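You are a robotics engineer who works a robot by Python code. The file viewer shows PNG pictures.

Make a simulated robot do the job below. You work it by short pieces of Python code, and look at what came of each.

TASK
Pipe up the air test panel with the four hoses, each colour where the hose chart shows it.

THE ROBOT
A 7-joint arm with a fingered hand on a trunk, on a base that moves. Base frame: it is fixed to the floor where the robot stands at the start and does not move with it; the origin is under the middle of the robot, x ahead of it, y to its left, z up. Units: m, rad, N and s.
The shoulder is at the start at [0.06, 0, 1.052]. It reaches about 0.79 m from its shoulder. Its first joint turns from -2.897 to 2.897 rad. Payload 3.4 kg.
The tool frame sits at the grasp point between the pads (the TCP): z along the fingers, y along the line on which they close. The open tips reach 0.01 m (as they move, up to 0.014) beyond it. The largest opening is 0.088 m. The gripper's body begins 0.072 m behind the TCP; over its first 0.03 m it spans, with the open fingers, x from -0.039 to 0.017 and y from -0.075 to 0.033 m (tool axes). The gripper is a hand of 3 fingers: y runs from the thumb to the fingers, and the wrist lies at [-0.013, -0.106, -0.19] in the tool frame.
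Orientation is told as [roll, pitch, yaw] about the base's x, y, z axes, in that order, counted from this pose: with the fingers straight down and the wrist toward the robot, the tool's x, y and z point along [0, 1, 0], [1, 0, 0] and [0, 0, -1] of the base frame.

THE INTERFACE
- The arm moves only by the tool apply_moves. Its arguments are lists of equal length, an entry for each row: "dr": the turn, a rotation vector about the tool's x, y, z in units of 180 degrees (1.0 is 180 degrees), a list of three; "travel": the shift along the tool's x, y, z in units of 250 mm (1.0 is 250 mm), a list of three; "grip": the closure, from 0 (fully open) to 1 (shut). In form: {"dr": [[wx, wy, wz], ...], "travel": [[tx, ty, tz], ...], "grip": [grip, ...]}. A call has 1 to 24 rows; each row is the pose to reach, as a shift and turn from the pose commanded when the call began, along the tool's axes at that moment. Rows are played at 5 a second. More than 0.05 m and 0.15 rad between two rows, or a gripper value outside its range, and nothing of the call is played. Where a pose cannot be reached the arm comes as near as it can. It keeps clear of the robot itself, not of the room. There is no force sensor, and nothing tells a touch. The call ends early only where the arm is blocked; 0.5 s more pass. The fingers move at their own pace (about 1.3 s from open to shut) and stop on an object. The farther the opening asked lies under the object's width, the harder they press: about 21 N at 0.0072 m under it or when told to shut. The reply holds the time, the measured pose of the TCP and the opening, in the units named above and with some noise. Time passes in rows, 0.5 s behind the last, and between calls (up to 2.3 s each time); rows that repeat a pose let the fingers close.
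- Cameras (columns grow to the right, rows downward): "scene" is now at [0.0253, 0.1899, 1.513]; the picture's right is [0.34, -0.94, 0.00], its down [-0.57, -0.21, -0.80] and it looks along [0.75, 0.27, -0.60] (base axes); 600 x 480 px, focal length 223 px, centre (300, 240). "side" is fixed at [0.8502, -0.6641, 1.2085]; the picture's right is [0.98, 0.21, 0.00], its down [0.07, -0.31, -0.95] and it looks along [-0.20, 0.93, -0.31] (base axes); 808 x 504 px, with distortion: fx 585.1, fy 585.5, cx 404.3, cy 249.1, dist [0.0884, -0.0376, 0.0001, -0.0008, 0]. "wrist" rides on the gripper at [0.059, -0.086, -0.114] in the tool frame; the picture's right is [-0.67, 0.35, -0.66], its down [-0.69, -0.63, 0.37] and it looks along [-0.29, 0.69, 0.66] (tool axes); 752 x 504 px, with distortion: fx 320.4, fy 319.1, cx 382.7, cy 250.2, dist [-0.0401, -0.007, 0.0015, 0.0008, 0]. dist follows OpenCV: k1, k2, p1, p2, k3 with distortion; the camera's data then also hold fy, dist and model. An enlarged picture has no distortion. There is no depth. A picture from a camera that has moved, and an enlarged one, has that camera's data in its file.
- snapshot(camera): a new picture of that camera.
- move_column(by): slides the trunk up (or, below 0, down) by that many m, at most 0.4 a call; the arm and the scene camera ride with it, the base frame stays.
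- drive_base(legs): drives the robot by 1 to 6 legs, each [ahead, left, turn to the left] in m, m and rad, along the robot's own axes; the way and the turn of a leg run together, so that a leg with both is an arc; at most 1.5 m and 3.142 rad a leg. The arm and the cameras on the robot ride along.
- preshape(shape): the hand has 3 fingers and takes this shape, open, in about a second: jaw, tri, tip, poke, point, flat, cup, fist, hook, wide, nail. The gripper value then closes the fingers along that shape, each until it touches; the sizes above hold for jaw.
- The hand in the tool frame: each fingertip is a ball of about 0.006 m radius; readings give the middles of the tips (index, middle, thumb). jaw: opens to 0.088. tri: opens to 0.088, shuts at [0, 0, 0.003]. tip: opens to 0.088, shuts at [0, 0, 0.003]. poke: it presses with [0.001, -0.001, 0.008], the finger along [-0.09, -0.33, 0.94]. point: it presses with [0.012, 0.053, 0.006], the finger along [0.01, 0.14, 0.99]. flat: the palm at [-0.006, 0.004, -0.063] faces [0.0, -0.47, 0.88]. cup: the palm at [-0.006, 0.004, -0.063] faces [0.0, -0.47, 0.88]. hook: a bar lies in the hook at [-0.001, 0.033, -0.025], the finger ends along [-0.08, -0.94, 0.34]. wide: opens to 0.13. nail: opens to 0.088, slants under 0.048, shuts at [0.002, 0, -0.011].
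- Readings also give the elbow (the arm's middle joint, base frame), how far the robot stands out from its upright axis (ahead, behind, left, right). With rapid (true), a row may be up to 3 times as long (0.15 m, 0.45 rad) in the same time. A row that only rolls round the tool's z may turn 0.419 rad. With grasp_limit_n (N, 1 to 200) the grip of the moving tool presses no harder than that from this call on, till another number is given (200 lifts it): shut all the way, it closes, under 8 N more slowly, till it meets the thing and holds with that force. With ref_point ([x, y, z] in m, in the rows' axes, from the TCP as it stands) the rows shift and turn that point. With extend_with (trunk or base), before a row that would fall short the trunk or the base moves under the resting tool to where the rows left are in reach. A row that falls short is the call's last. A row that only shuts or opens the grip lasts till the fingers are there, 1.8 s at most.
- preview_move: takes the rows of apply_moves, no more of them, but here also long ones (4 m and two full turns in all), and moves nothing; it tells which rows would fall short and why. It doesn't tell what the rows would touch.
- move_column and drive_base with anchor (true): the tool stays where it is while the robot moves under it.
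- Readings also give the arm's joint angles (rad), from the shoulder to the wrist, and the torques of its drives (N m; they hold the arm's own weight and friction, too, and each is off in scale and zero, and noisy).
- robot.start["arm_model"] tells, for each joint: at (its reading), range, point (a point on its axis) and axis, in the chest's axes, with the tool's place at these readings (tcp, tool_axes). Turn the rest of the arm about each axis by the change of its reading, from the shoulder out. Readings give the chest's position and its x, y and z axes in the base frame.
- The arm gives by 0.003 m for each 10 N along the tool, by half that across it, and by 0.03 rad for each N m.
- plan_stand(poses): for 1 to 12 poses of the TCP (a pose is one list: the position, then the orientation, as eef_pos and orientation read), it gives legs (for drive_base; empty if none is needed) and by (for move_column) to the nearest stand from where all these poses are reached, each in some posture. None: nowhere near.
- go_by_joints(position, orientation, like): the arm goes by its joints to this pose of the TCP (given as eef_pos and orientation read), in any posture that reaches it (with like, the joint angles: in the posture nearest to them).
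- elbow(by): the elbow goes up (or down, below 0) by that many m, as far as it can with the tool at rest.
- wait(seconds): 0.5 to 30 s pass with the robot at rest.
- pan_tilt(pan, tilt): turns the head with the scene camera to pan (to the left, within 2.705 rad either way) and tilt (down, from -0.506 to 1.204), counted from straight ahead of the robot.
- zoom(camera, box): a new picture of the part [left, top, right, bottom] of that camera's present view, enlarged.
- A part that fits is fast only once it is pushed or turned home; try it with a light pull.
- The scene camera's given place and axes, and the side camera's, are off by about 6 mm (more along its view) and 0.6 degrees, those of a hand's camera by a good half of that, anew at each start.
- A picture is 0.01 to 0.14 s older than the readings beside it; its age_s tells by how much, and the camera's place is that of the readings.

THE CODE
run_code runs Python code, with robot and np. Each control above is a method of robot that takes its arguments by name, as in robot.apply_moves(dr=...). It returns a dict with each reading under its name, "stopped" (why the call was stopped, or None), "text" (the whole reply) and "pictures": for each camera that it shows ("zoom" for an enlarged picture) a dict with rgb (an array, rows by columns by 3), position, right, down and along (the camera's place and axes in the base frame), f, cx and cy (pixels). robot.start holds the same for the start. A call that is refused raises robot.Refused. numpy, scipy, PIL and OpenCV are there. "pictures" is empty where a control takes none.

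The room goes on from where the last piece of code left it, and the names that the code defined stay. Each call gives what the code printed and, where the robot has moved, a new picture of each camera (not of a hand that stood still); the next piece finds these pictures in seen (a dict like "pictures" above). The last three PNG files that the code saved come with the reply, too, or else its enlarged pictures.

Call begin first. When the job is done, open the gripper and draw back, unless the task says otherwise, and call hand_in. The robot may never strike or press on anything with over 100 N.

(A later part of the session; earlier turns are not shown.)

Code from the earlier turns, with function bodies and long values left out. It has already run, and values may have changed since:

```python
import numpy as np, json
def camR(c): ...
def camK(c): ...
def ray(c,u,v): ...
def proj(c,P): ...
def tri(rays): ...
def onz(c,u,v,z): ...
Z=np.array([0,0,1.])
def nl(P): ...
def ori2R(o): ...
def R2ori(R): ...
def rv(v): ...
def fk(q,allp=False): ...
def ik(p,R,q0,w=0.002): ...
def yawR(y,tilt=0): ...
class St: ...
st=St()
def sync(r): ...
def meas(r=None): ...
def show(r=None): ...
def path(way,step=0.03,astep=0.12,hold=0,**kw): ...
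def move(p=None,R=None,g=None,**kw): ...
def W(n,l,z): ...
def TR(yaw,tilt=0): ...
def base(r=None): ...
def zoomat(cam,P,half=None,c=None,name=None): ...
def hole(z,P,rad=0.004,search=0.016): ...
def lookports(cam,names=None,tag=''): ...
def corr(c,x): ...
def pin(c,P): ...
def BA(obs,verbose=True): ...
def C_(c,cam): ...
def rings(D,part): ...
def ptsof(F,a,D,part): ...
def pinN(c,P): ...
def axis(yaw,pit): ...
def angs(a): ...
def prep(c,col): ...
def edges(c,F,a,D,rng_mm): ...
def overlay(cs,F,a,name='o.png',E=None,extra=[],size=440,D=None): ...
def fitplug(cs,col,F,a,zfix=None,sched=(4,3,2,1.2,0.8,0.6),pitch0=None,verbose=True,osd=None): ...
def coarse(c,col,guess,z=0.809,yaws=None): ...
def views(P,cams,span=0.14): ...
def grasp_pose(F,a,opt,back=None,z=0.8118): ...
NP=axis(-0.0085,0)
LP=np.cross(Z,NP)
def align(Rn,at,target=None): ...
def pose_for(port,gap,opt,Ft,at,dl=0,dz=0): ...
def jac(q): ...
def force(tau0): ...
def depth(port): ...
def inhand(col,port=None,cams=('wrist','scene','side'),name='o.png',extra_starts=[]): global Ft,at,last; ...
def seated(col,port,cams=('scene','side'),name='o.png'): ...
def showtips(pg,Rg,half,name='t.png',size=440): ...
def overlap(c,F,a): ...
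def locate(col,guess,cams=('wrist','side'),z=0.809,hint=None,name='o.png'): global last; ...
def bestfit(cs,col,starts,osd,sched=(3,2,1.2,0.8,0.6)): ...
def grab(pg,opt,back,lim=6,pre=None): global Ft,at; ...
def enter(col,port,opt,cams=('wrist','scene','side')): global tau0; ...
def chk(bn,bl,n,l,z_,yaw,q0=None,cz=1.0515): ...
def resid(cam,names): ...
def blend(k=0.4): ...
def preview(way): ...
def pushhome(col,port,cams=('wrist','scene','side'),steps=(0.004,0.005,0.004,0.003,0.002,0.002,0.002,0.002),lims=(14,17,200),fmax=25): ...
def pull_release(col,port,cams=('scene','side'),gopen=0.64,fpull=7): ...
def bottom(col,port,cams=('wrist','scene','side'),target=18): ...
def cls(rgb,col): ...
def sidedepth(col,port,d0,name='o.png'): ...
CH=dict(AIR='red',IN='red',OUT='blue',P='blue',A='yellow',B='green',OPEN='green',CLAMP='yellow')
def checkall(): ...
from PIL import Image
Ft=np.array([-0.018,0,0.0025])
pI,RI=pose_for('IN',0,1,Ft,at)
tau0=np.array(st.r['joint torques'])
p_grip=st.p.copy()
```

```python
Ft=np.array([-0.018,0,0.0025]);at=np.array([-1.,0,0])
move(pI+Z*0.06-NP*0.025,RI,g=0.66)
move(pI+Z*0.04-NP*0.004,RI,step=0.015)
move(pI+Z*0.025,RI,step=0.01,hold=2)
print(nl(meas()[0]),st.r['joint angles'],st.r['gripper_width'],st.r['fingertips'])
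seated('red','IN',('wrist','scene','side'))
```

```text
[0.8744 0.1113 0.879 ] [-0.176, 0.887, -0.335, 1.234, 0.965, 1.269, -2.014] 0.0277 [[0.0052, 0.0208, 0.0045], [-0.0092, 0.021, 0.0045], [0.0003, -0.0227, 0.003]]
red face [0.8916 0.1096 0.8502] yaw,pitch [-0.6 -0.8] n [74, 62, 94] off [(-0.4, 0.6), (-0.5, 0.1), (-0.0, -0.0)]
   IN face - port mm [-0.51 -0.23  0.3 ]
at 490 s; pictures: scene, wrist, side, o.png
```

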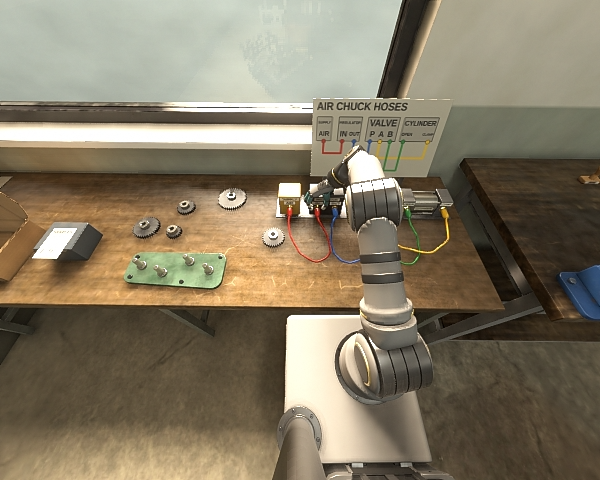

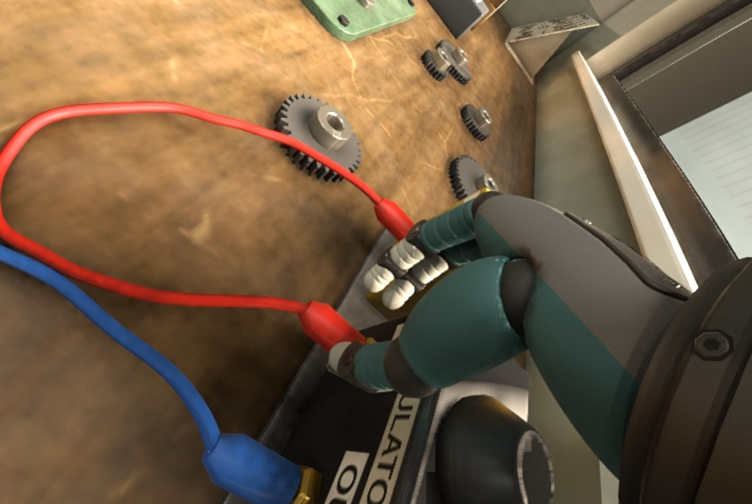

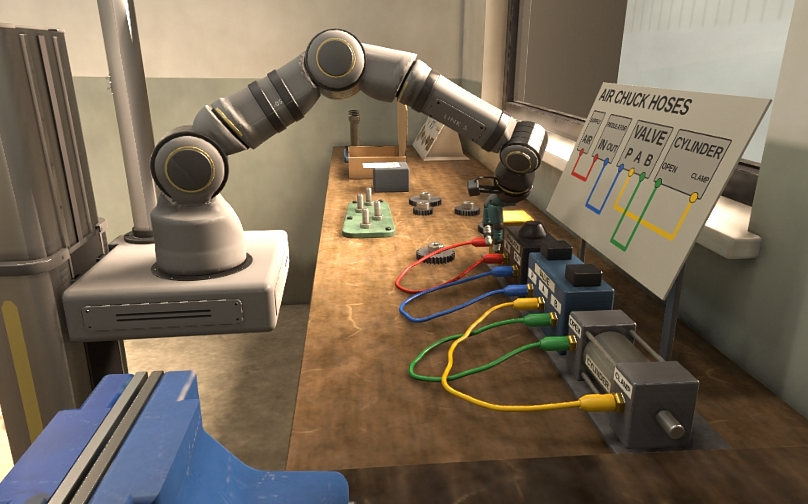

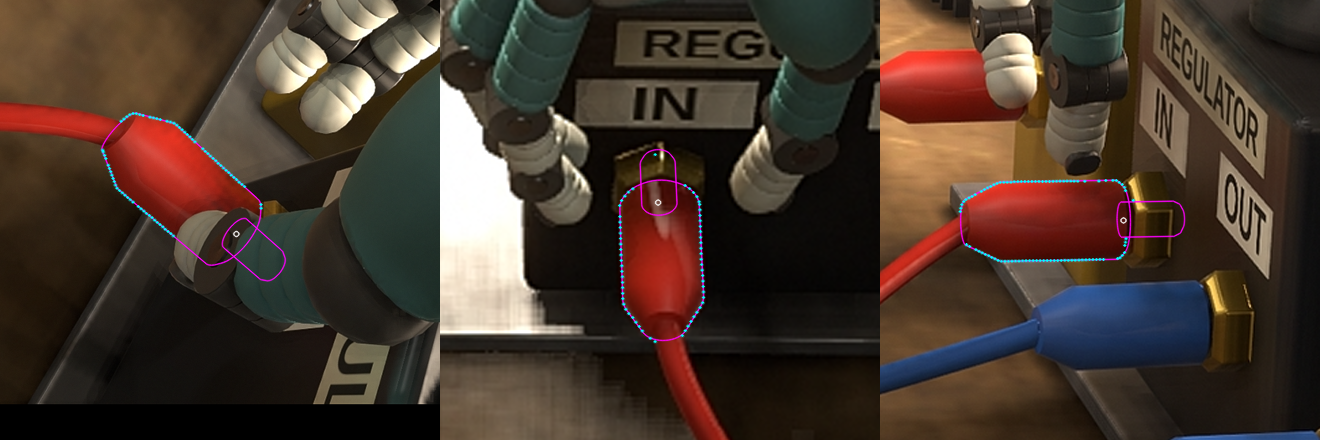

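```python
move(pI,RI,step=0.008,hold=2)
tau0=np.array(st.r['joint torques'])
move(g=1.0,grasp_limit_n=6,hold=2);print(st.r['gripper_width'],force(tau0))
move(g=1.0,grasp_limit_n=200,hold=1);print(st.r['gripper_width'],force(tau0))
inhand('red','IN',name='a.png')
assert st.r['gripper_width']>0.007
p_grip=st.p.copy()
for i in range(5):
    move(st.p+NP*(0.003 if i==0 else 0.0018),step=0.002,hold=1);fo=force(tau0);print('force',fo,st.r['gripper_width'])
    F,a=inhand('red','IN',name='c.png')
    if fo[0]>19 or st.r['gripper_width']<0.006: break
print((st.p-p_grip)@NP)
```

```text
0.0087 [-1.2  0.2  1.9]
0.0081 [-2.9  1.1  1.8]
red face [0.8917 0.1099 0.8502] yaw,pitch [ 0.1 -0.9] n [64, 43, 58] off [(0.7, 0.4), (-0.0, 0.1), (-0.1, 0.0)]
  in tool [-0.0176  0.0001  0.0023] [-0.9998  0.0106  0.0152] tips [[0.0066, 0.0106, 0.0042], [-0.0103, 0.0111, 0.0035], [0.0003, -0.0131, 0.0033]]
  tip - port (n,l,z) mm [13.59  0.22  0.03]
force [ 1.5  1.8 -0.3] 0.0079
red face [0.8916 0.1095 0.8503] yaw,pitch [ 1.  -0.5] n [64, 43, 61] off [(-0.5, 1.2), (-0.6, 0.1), (-0.1, -0.1)]
  in tool [-0.0145 -0.0004  0.0021] [-0.9996  0.0258  0.0091] tips [[0.0081, 0.0103, 0.0038], [-0.008, 0.0104, 0.0037], [0.0009, -0.0124, 0.0027]]
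  tip - port (n,l,z) mm [13.5  -0.03  0.25]
force [5.  1.6 0.3] 0.0087
red face [0.8918 0.11   0.8501] yaw,pitch [ 0.1 -0.2] n [68, 40, 58] off [(0.6, 0.9), (0.0, 0.2), (-0.2, -0.0)]
  in tool [-0.0129  0.0002  0.0024] [-0.9999  0.011   0.0039] tips [[0.0081, 0.0103, 0.0038], [-0.008, 0.0104, 0.0037], [0.0026, -0.0141, 0.0033]]
  tip - port (n,l,z) mm [13.69  0.32  0.09]
force [ 9.  -0.7  0.5] 0.0087
red face [0.8919 0.1102 0.8501] yaw,pitch [-1.9  0.6] n [64, 43, 65] off [(0.6, 0.6), (-0.2, 0.1), (-0.1, 0.0)]
  in tool [-0.0112  0.0003  0.0023] [-0.9996 -0.0251 -0.0105] tips [[0.0055, 0.0102, 0.0042], [-0.008, 0.0104, 0.0037], [0.0026, -0.0141, 0.0033]]
  tip - port (n,l,z) mm [13.8  -0.03  0.35]
force [11.8 -0.4  0.3] 0.0088
red face [0.8918 0.1101 0.8501] yaw,pitch [-2.8  0.6] n [63, 43, 64] off [(-0.2, 0.3), (-0.5, 0.0), (-0.0, -0.0)]
  in tool [-0.0093  0.0002  0.0024] [-0.9991 -0.0405 -0.0102] tips [[0.0055, 0.0102, 0.0042], [-0.0083, 0.0099, 0.0027], [0.0035, -0.0137, 0.0032]]
  tip - port (n,l,z) mm [13.66 -0.36  0.28]
force [16.4 -0.1  1.4] 0.0088
red face [0.8923 0.1103 0.8502] yaw,pitch [-4.4  0.6] n [62, 47, 62] off [(0.8, 1.3), (-0.2, 0.2), (-0.2, -0.0)]
  in tool [-0.0079  0.0004  0.0023] [-0.9976 -0.0685 -0.0113] tips [[0.0031, 0.0105, 0.0031], [-0.0083, 0.0099, 0.0027], [0.0035, -0.0137, 0.0032]]
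  tip - port (n,l,z) mm [14.12 -0.56  0.38]
0.010199999999999772
at 496 s; pictures: scene, wrist, side, a.png, c.png
```

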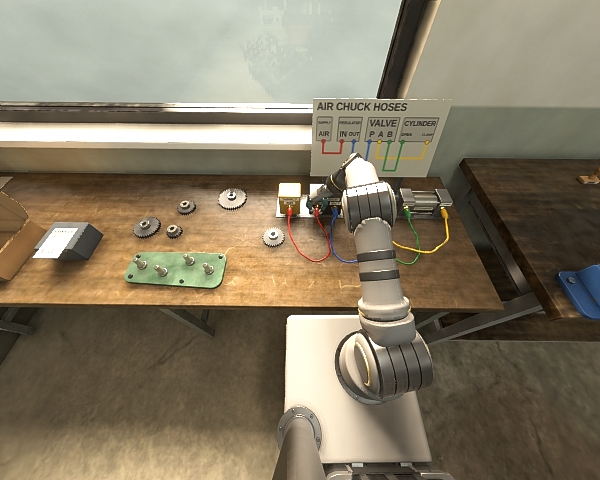

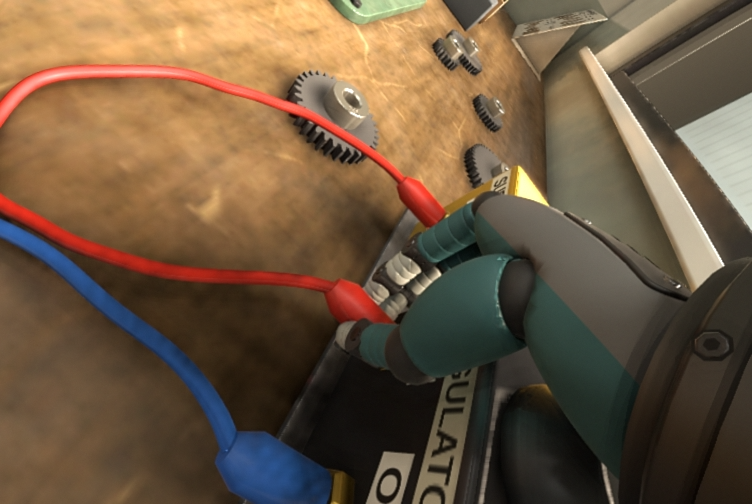

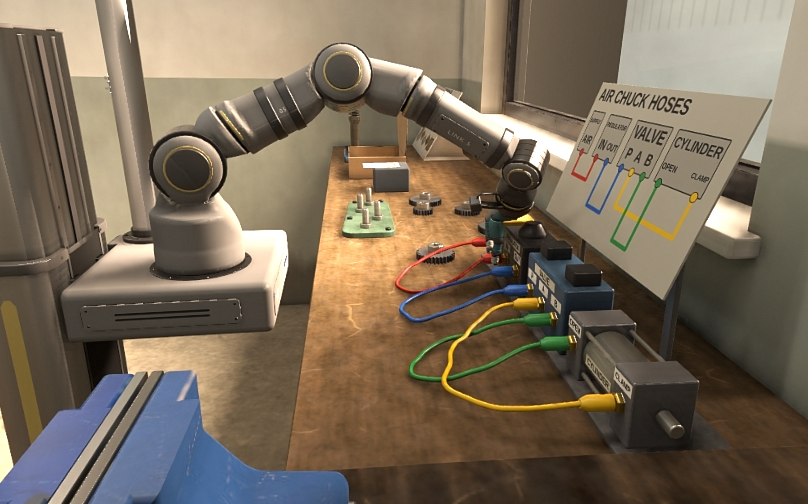

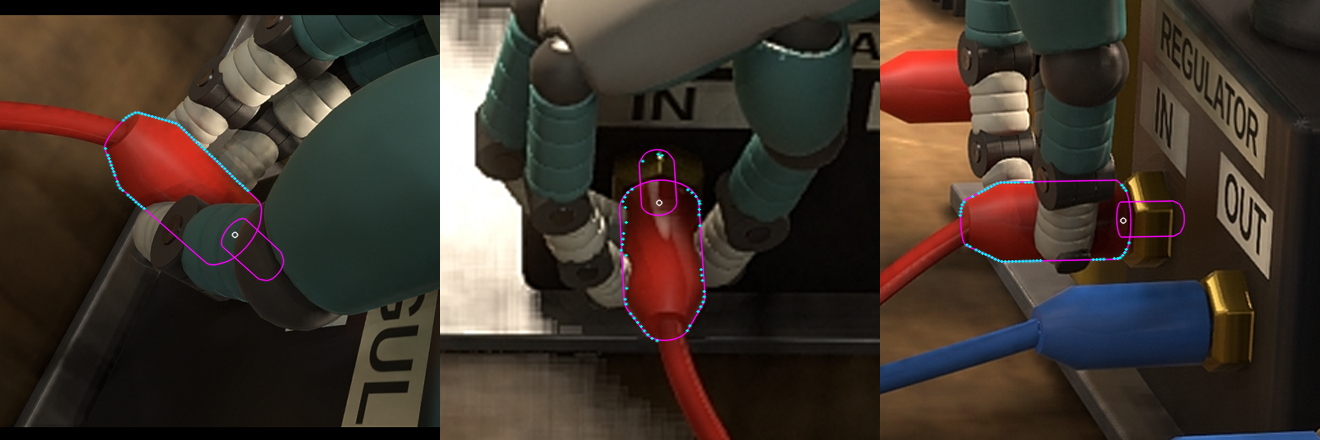

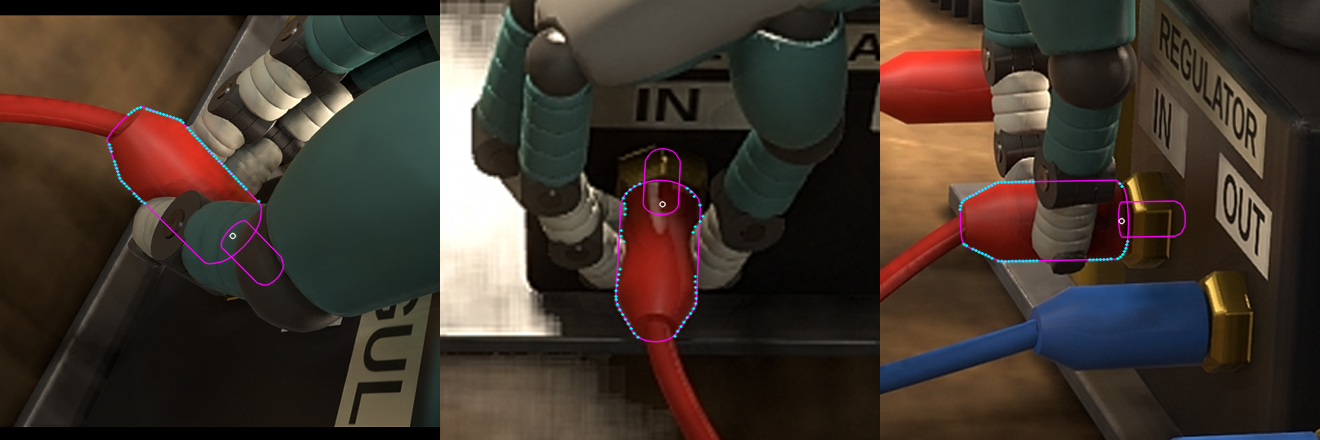

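```python
for i in range(2):
    move(st.p+NP*0.0015-LP*(0.001 if i==0 else 0.0003),step=0.002,hold=1);fo=force(tau0);print('force',fo,st.r['gripper_width'])
    F,a=inhand('red','IN',name='c.png')
    if fo[0]>19 or st.r['gripper_width']<0.006: break
print((st.p-p_grip)@NP)
```

```text
force [19.7 -2.   2. ] 0.0081
red face [0.8922 0.1105 0.85  ] yaw,pitch [-4.   0.1] n [65, 44, 64] off [(0.1, 0.1), (0.0, 0.0), (-0.0, -0.0)]
  in tool [-0.0064  0.0017  0.0024] [-0.9981 -0.062  -0.001 ] tips [[0.0034, 0.0109, 0.0031], [-0.0092, 0.01, 0.0027], [0.003, -0.0118, 0.0033]]
  tip - port (n,l,z) mm [14.08 -0.18  0.11]
0.011699999999999792
at 497 s; pictures: scene, wrist, side, c.png
```

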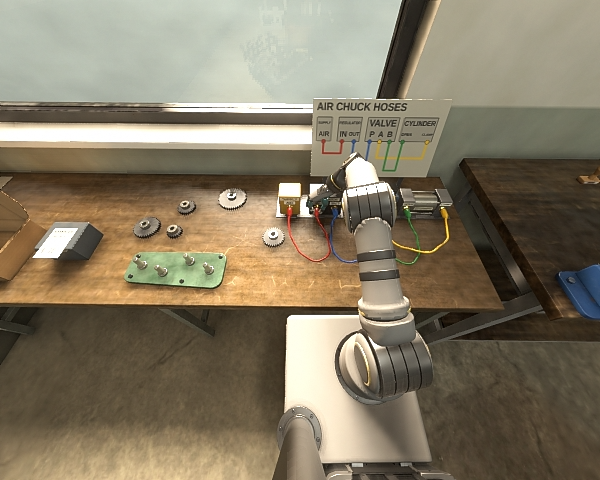

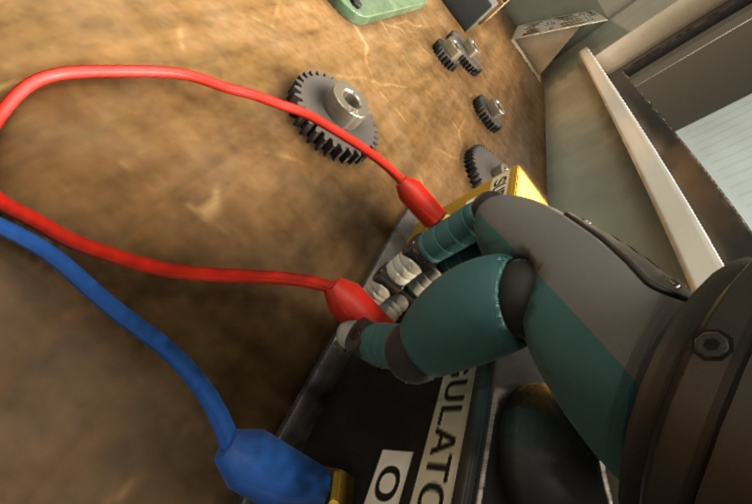

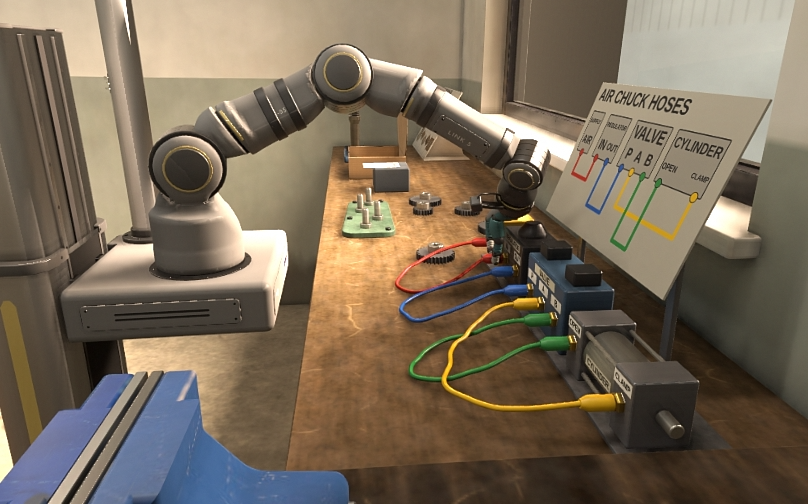

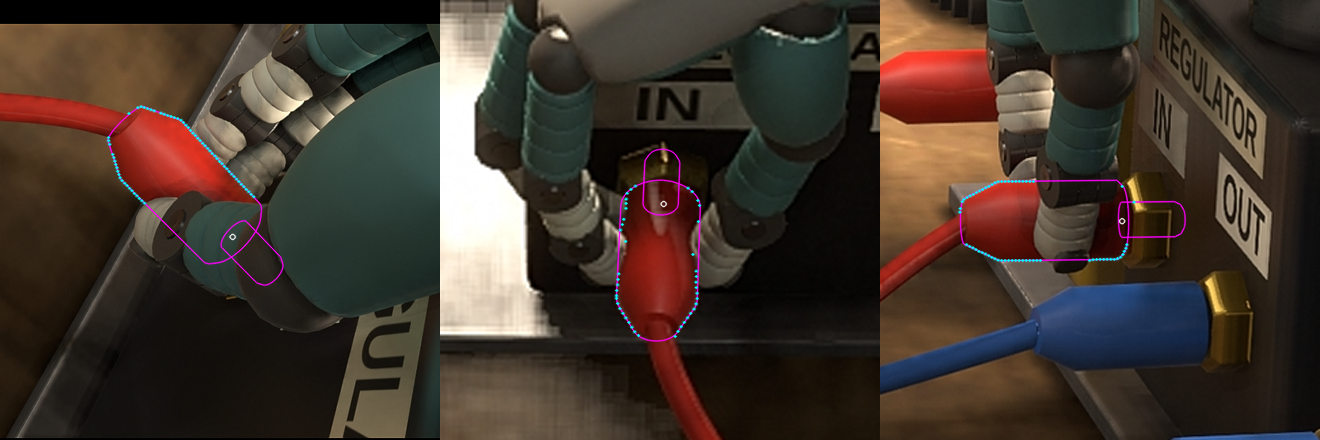

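```python
for i in range(2):
    move(st.p-LP*0.0004+NP*0.0003,rv(Z*np.radians(2.2))@st.R,hold=2);fo=force(tau0);print('force',fo,st.r['gripper_width'])
    F,a=inhand('red','IN',name='c.png')
```

```text
force [16.4 -2.9  2.7] 0.0081
red face [0.8922 0.1102 0.8501] yaw,pitch [-3.6 -0.1] n [61, 45, 59] off [(-0.2, 1.0), (-0.4, 0.1), (-0.1, -0.1)]
  in tool [-0.0061  0.0015  0.0023] [-0.9957 -0.0927  0.0023] tips [[0.0031, 0.0112, 0.0037], [-0.008, 0.0104, 0.0032], [0.0033, -0.0115, 0.0033]]
  tip - port (n,l,z) mm [14.06 -0.43  0.17]
force [16.  -3.4  1.3] 0.008
red face [0.892  0.1089 0.8506] yaw,pitch [-3.9  0.8] n [57, 38, 60] off [(-1.1, 1.2), (-1.0, -0.2), (-0.0, -0.1)]
  in tool [-0.0057  0.0004  0.0018] [-0.9906 -0.1362 -0.0137] tips [[0.0031, 0.0112, 0.0037], [-0.008, 0.0104, 0.0032], [0.0048, -0.0125, 0.0028]]
  tip - port (n,l,z) mm [13.88 -1.78  0.87]
at 498 s; pictures: scene, wrist, side, c.png
```

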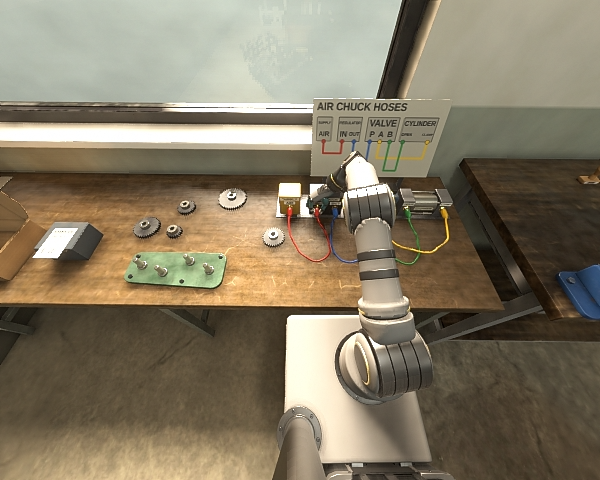

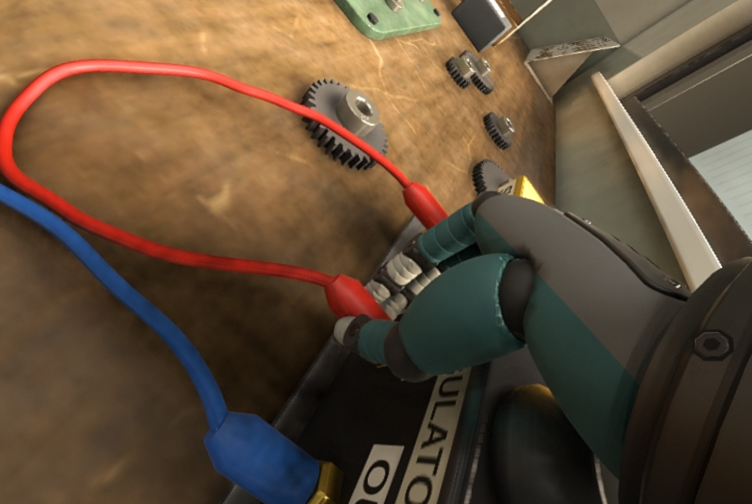

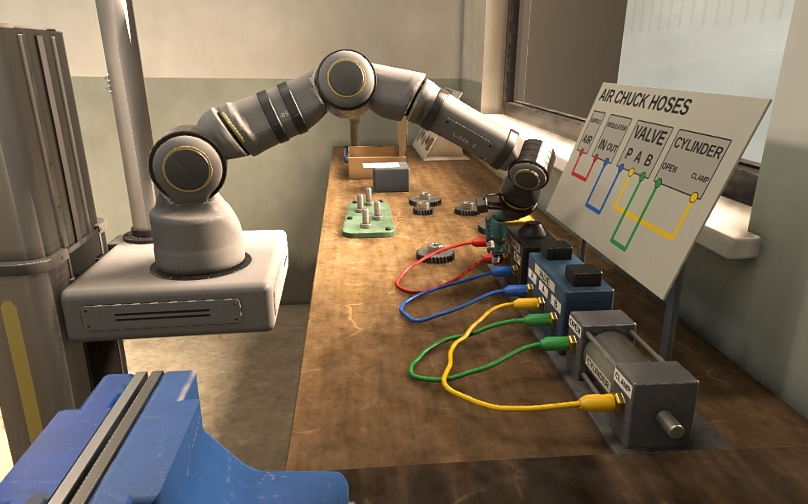

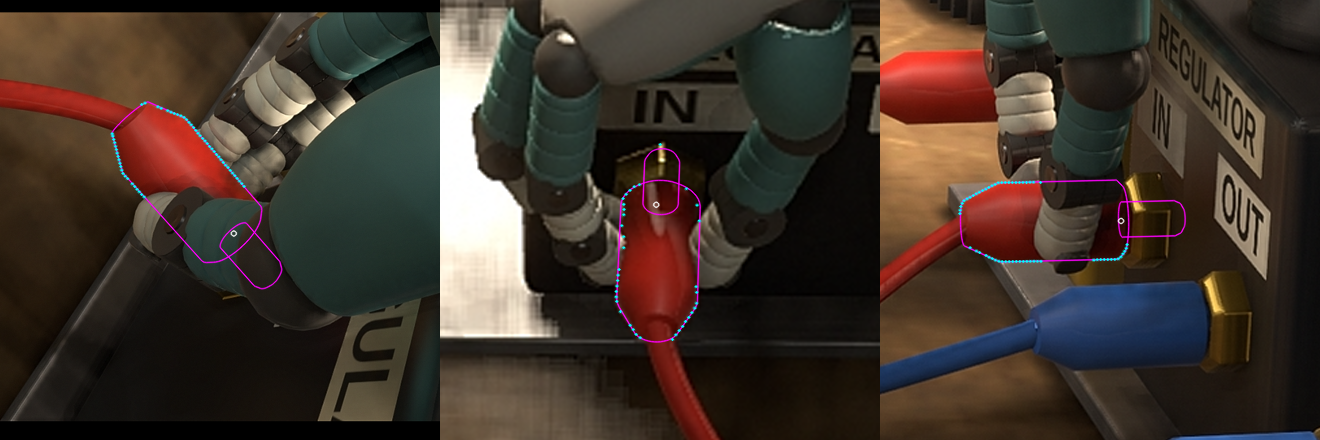

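```python
move(st.p-NP*0.004+LP*0.0008,step=0.002,hold=1);print(force(tau0))
for s in (0.002,0.0015,0.001,0.001):
    move(st.p-NP*s,step=0.002,hold=1);fo=force(tau0);print('unload',fo)
    if fo[0]<3: break
move(g=0.66,hold=1)
move(st.p+Z*0.03-NP*0.004,step=0.01,hold=1)
seated('red','IN',('wrist','scene','side'))
```

```text
[ 8.5 -1.2  3.3]
unload [ 5.4 -0.6  1.9]
unload [ 2.6 -0.5  1.9]
red face [0.8924 0.1095 0.8502] yaw,pitch [-2.4  0.3] n [70, 59, 91] off [(0.1, 1.6), (-0.9, 0.2), (-0.1, -0.0)]
   IN face - port mm [ 0.27 -0.34  0.24]
at 503 s; pictures: scene, wrist, side, o.png
```

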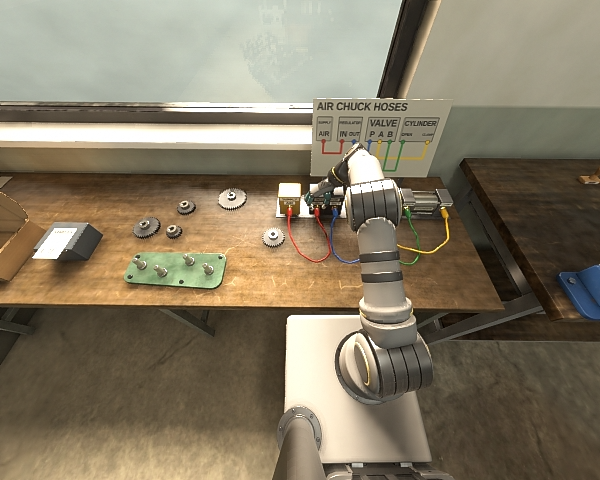

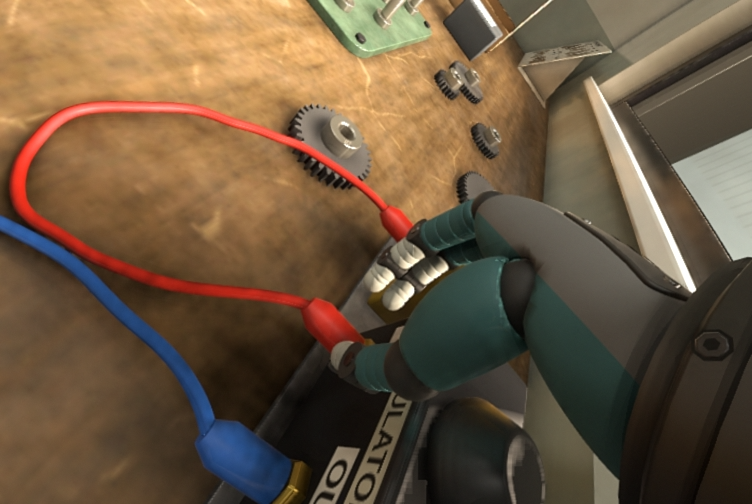

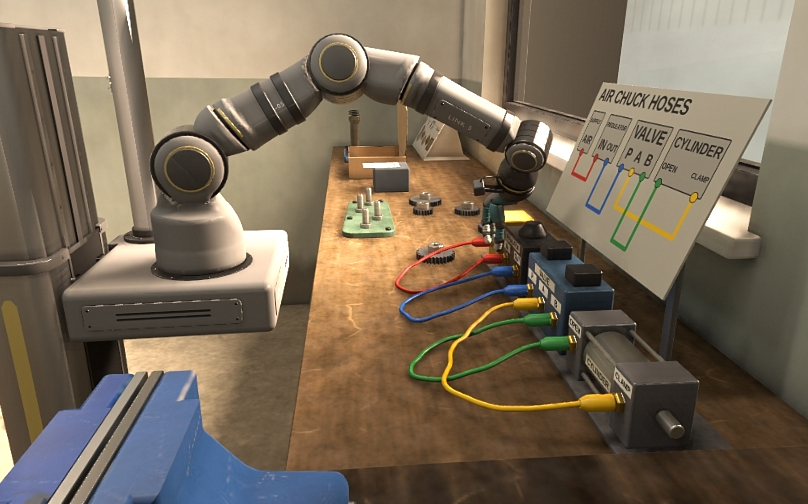

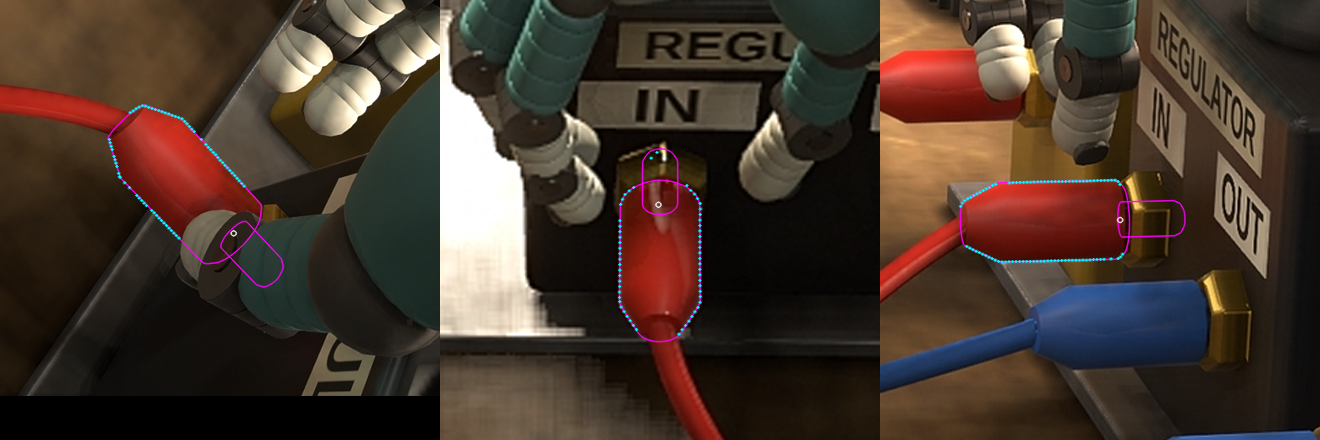

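```python
move(st.p+Z*0.05-NP*0.04,step=0.02)
move(W(0.74,0.0,1.02),TR(0.9))
seated('yellow','CLAMP',('scene','side'),name='a.png')
move(W(0.70,-0.20,1.05),TR(0.2),g=0.0,hold=3)
checkall()
```

```text
yellow face [ 0.888  -0.3616  0.8498] yaw,pitch [-2.   0.6] n [56, 94] off [(-0.0, -0.2), (-0.0, 0.0)]
   CLAMP face - port mm [-0.04  0.49 -0.13]
red face [0.893  0.2123 0.85  ] yaw,pitch [ 0.7 -0.2] n [53, 97] off [(-0.0, -0.3), (-0.1, 0.0)]
   AIR face - port mm [0.03 0.2  0.06]
red face [0.8924 0.1104 0.85  ] yaw,pitch [-2.4  0.5] n [62, 98] off [(0.0, -0.2), (-0.0, 0.0)]
   IN face - port mm [0.3  0.59 0.03]
blue face [0.8918 0.0438 0.85  ] yaw,pitch [1.5 0.2] n [66, 93] off [(-0.0, -0.0), (-0.0, 0.0)]
   OUT face - port mm [0.28 0.01 0.02]
blue face [ 0.8913 -0.0428  0.8497] yaw,pitch [-1.4  0.7] n [68, 92] off [(0.0, -0.0), (-0.0, -0.0)]
   P face - port mm [ 0.45  0.49 -0.22]
yellow face [ 0.8905 -0.0981  0.85  ] yaw,pitch [-2.2  0.1] n [73, 91] off [(-0.1, -0.0), (-0.0, -0.0)]
   A face - port mm [0.14 0.26 0.02]
green face [ 0.8902 -0.1532  0.8499] yaw,pitch [-1.4  0.8] n [65, 88] off [(-0.0, -0.0), (-0.0, -0.0)]
   B face - port mm [ 0.32  0.25 -0.07]
green face [ 0.8895 -0.2254  0.8499] yaw,pitch [-1.   0.2] n [64, 96] off [(-0.0, -0.2), (-0.0, -0.0)]
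   OPEN face - port mm [ 0.28  0.28 -0.05]
yellow face [ 0.888  -0.3617  0.8498] yaw,pitch [-1.9  0.5] n [71, 95] off [(-0.0, -0.2), (-0.0, -0.0)]
   CLAMP face - port mm [-0.06  0.42 -0.09]
at 510 s; pictures: scene, wrist, side, a.png, tmp.png, all.png
```

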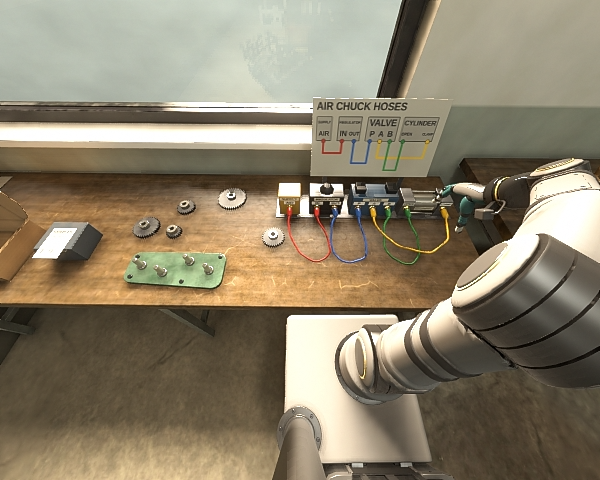

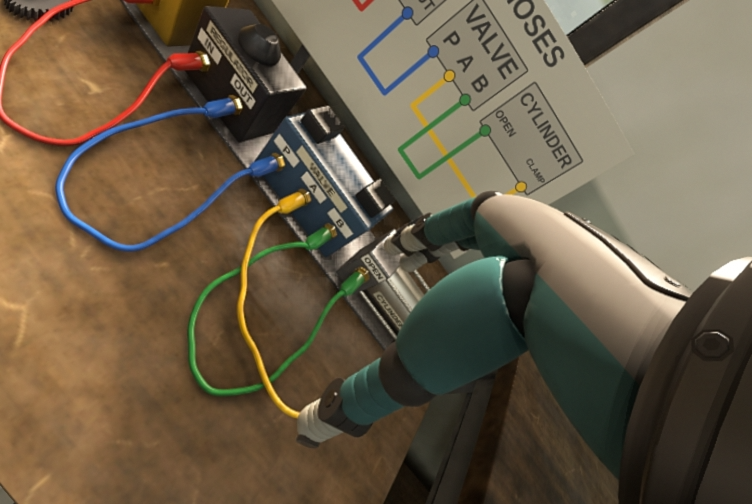

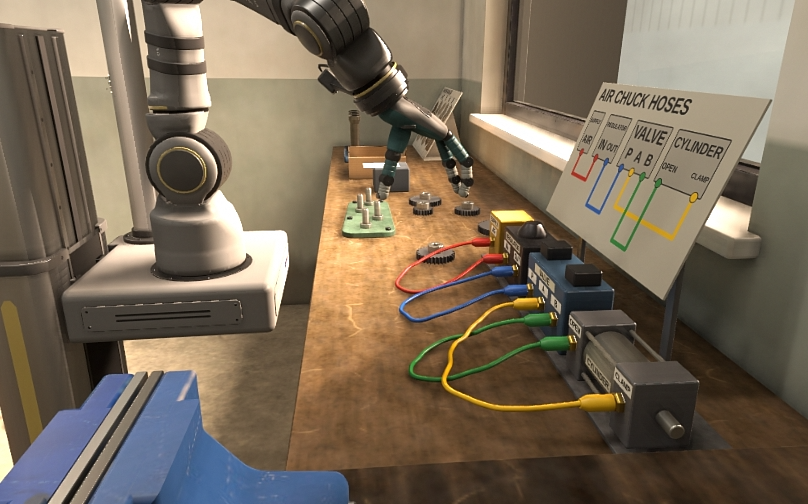

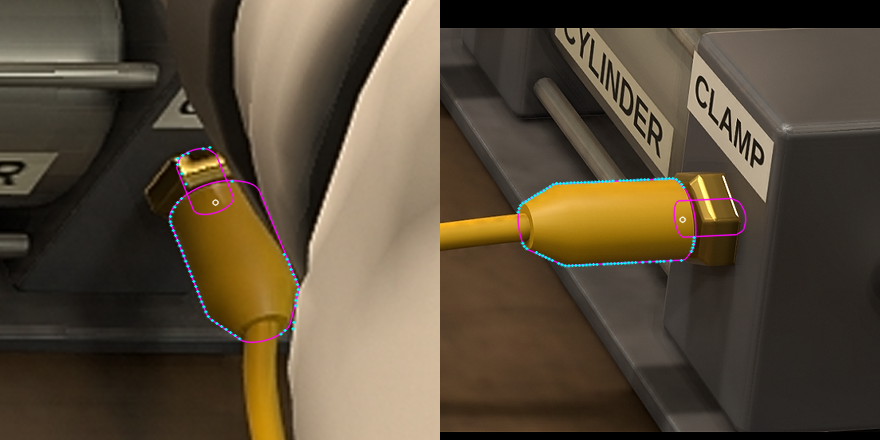

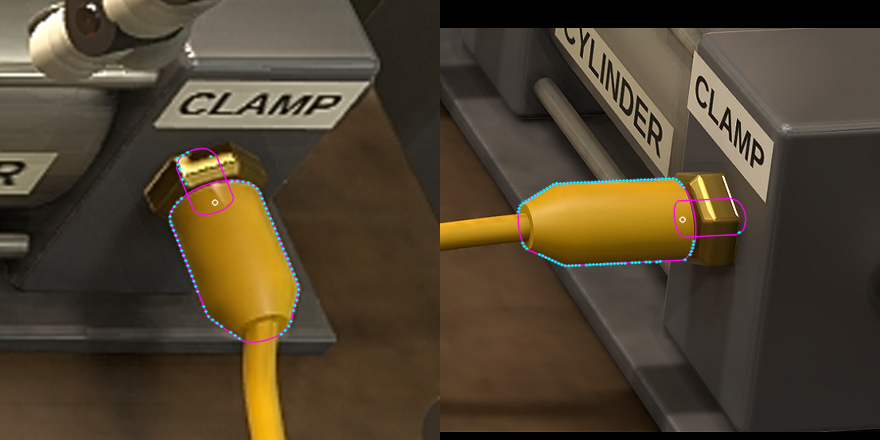

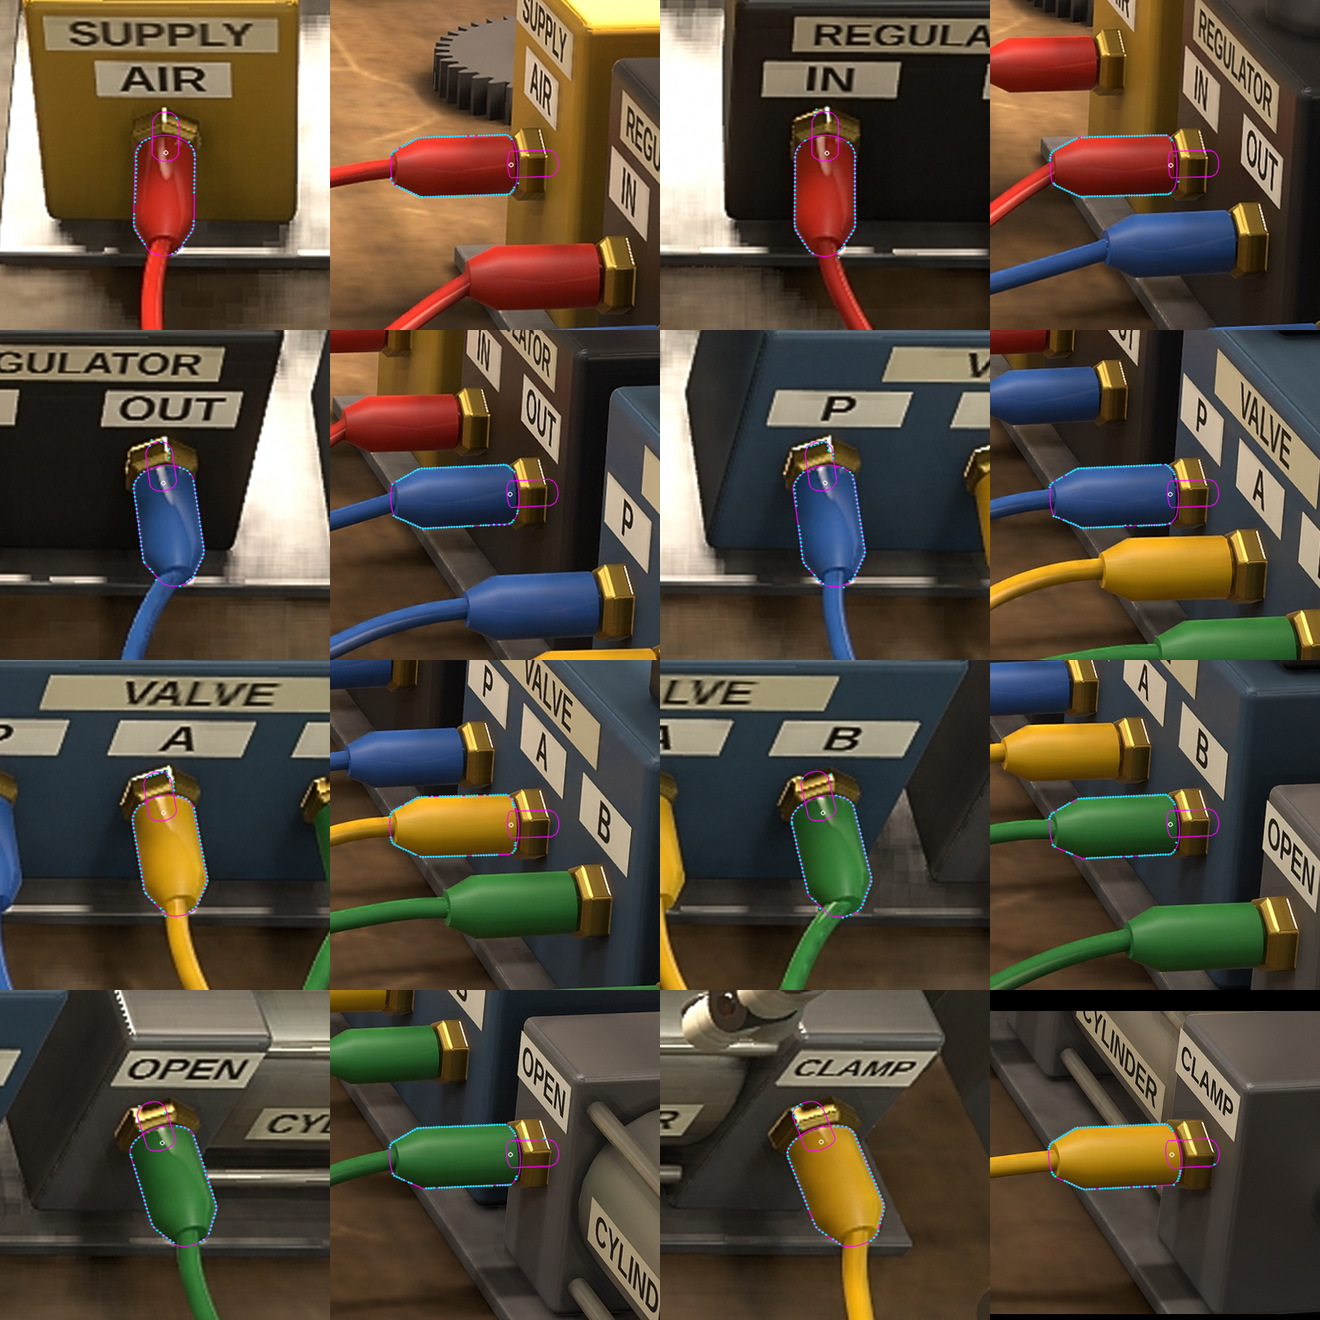

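```python
move(W(0.66,-0.20,1.10),TR(0.2),g=0.0,hold=2)
r=robot.wait(seconds=5);print(r['gripper_width'])
z=robot.zoom(camera='scene',box=[255,90,475,275]);Image.fromarray(z['pictures']['zoom']['rgb']).save('z1.png')
z=robot.zoom(camera='side',box=[380,70,790,460]);Image.fromarray(z['pictures']['zoom']['rgb']).save('z2.png')
for k,col in CH.items(): seated(col,k,name='/tmp/x.jpg')
```

```text
0.083
red face [0.893  0.2123 0.85  ] yaw,pitch [ 1.  -0.4] n [51, 100] off [(-0.0, -0.3), (-0.1, 0.0)]
   AIR face - port mm [0.   0.28 0.02]
red face [0.8924 0.1104 0.85  ] yaw,pitch [-2.5  0.5] n [63, 102] off [(0.0, -0.1), (-0.0, 0.0)]
   IN face - port mm [0.29 0.55 0.03]
blue face [0.8918 0.0438 0.85  ] yaw,pitch [1.5 0.2] n [68, 93] off [(-0.0, -0.0), (-0.0, 0.0)]
   OUT face - port mm [ 0.28 -0.02  0.04]
blue face [ 0.8912 -0.0428  0.8498] yaw,pitch [-1.5  0.9] n [62, 93] off [(0.0, -0.0), (-0.0, -0.0)]
   P face - port mm [ 0.42  0.48 -0.16]
yellow face [ 0.8905 -0.0981  0.85  ] yaw,pitch [-2.2  0.1] n [69, 87] off [(-0.1, 0.0), (-0.0, -0.0)]
   A face - port mm [0.14 0.23 0.02]
green face [ 0.8902 -0.1533  0.8499] yaw,pitch [-1.4  0.8] n [67, 92] off [(-0.1, 0.0), (-0.0, -0.0)]
   B face - port mm [ 0.31  0.22 -0.07]
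green face [ 0.8895 -0.2254  0.8499] yaw,pitch [-1.   0.2] n [65, 93] off [(-0.0, -0.2), (-0.0, -0.0)]
   OPEN face - port mm [ 0.26  0.27 -0.01]
yellow face [ 0.888  -0.3617  0.8499] yaw,pitch [-1.9  0.5] n [70, 99] off [(-0.1, -0.2), (-0.0, -0.0)]
   CLAMP face - port mm [-0.09  0.36 -0.07]
at 516 s; pictures: scene, wrist, side, z1.png, z2.png
```

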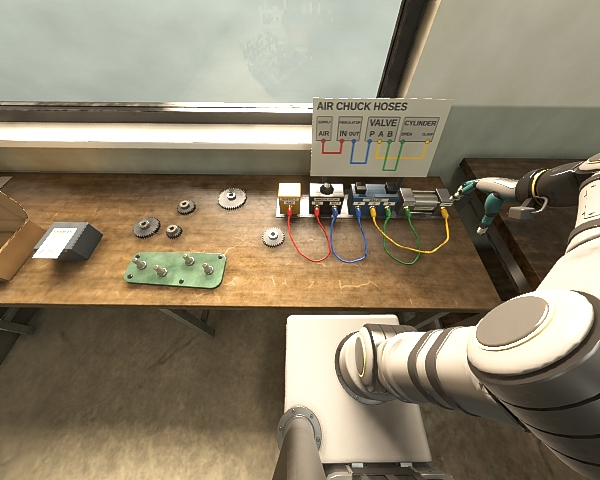

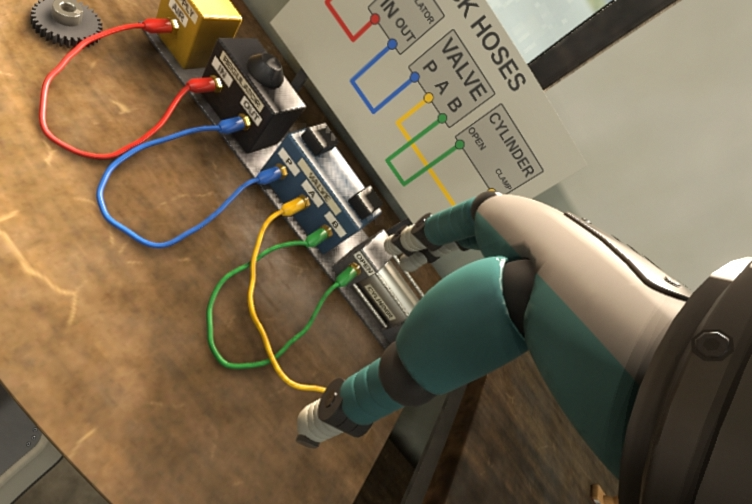

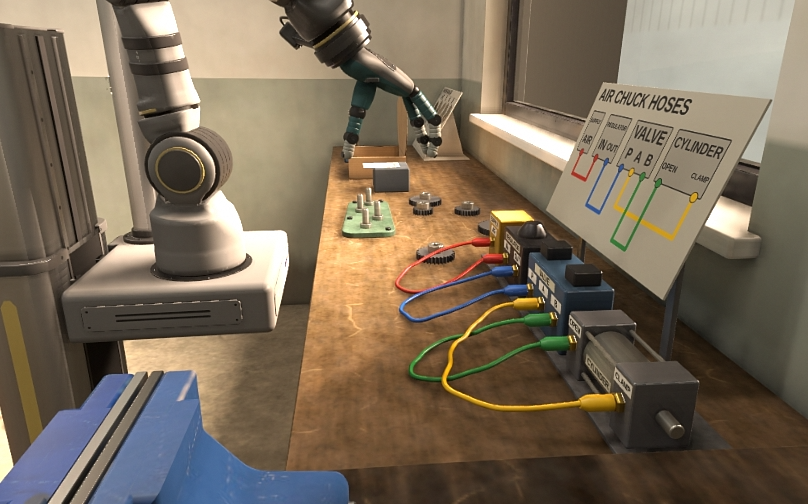

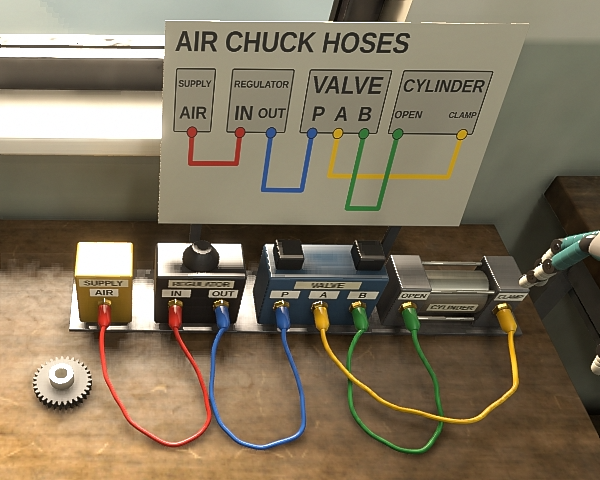

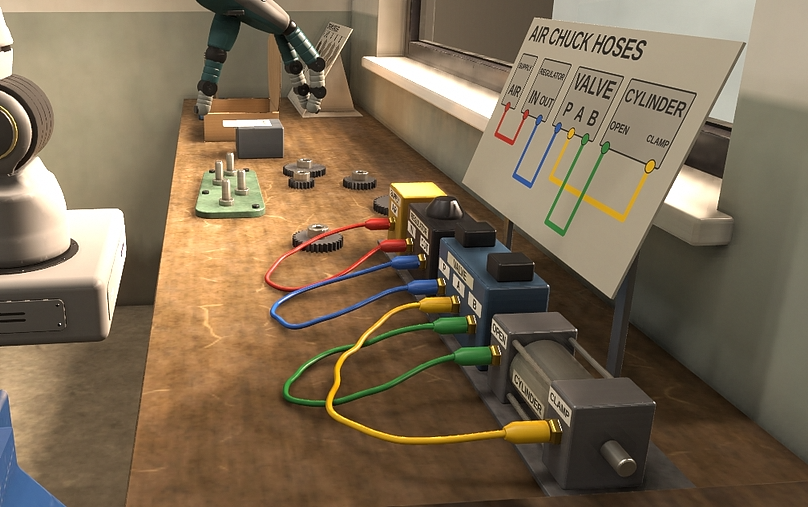

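Request:
hand_in()

```text
Handed in.
```

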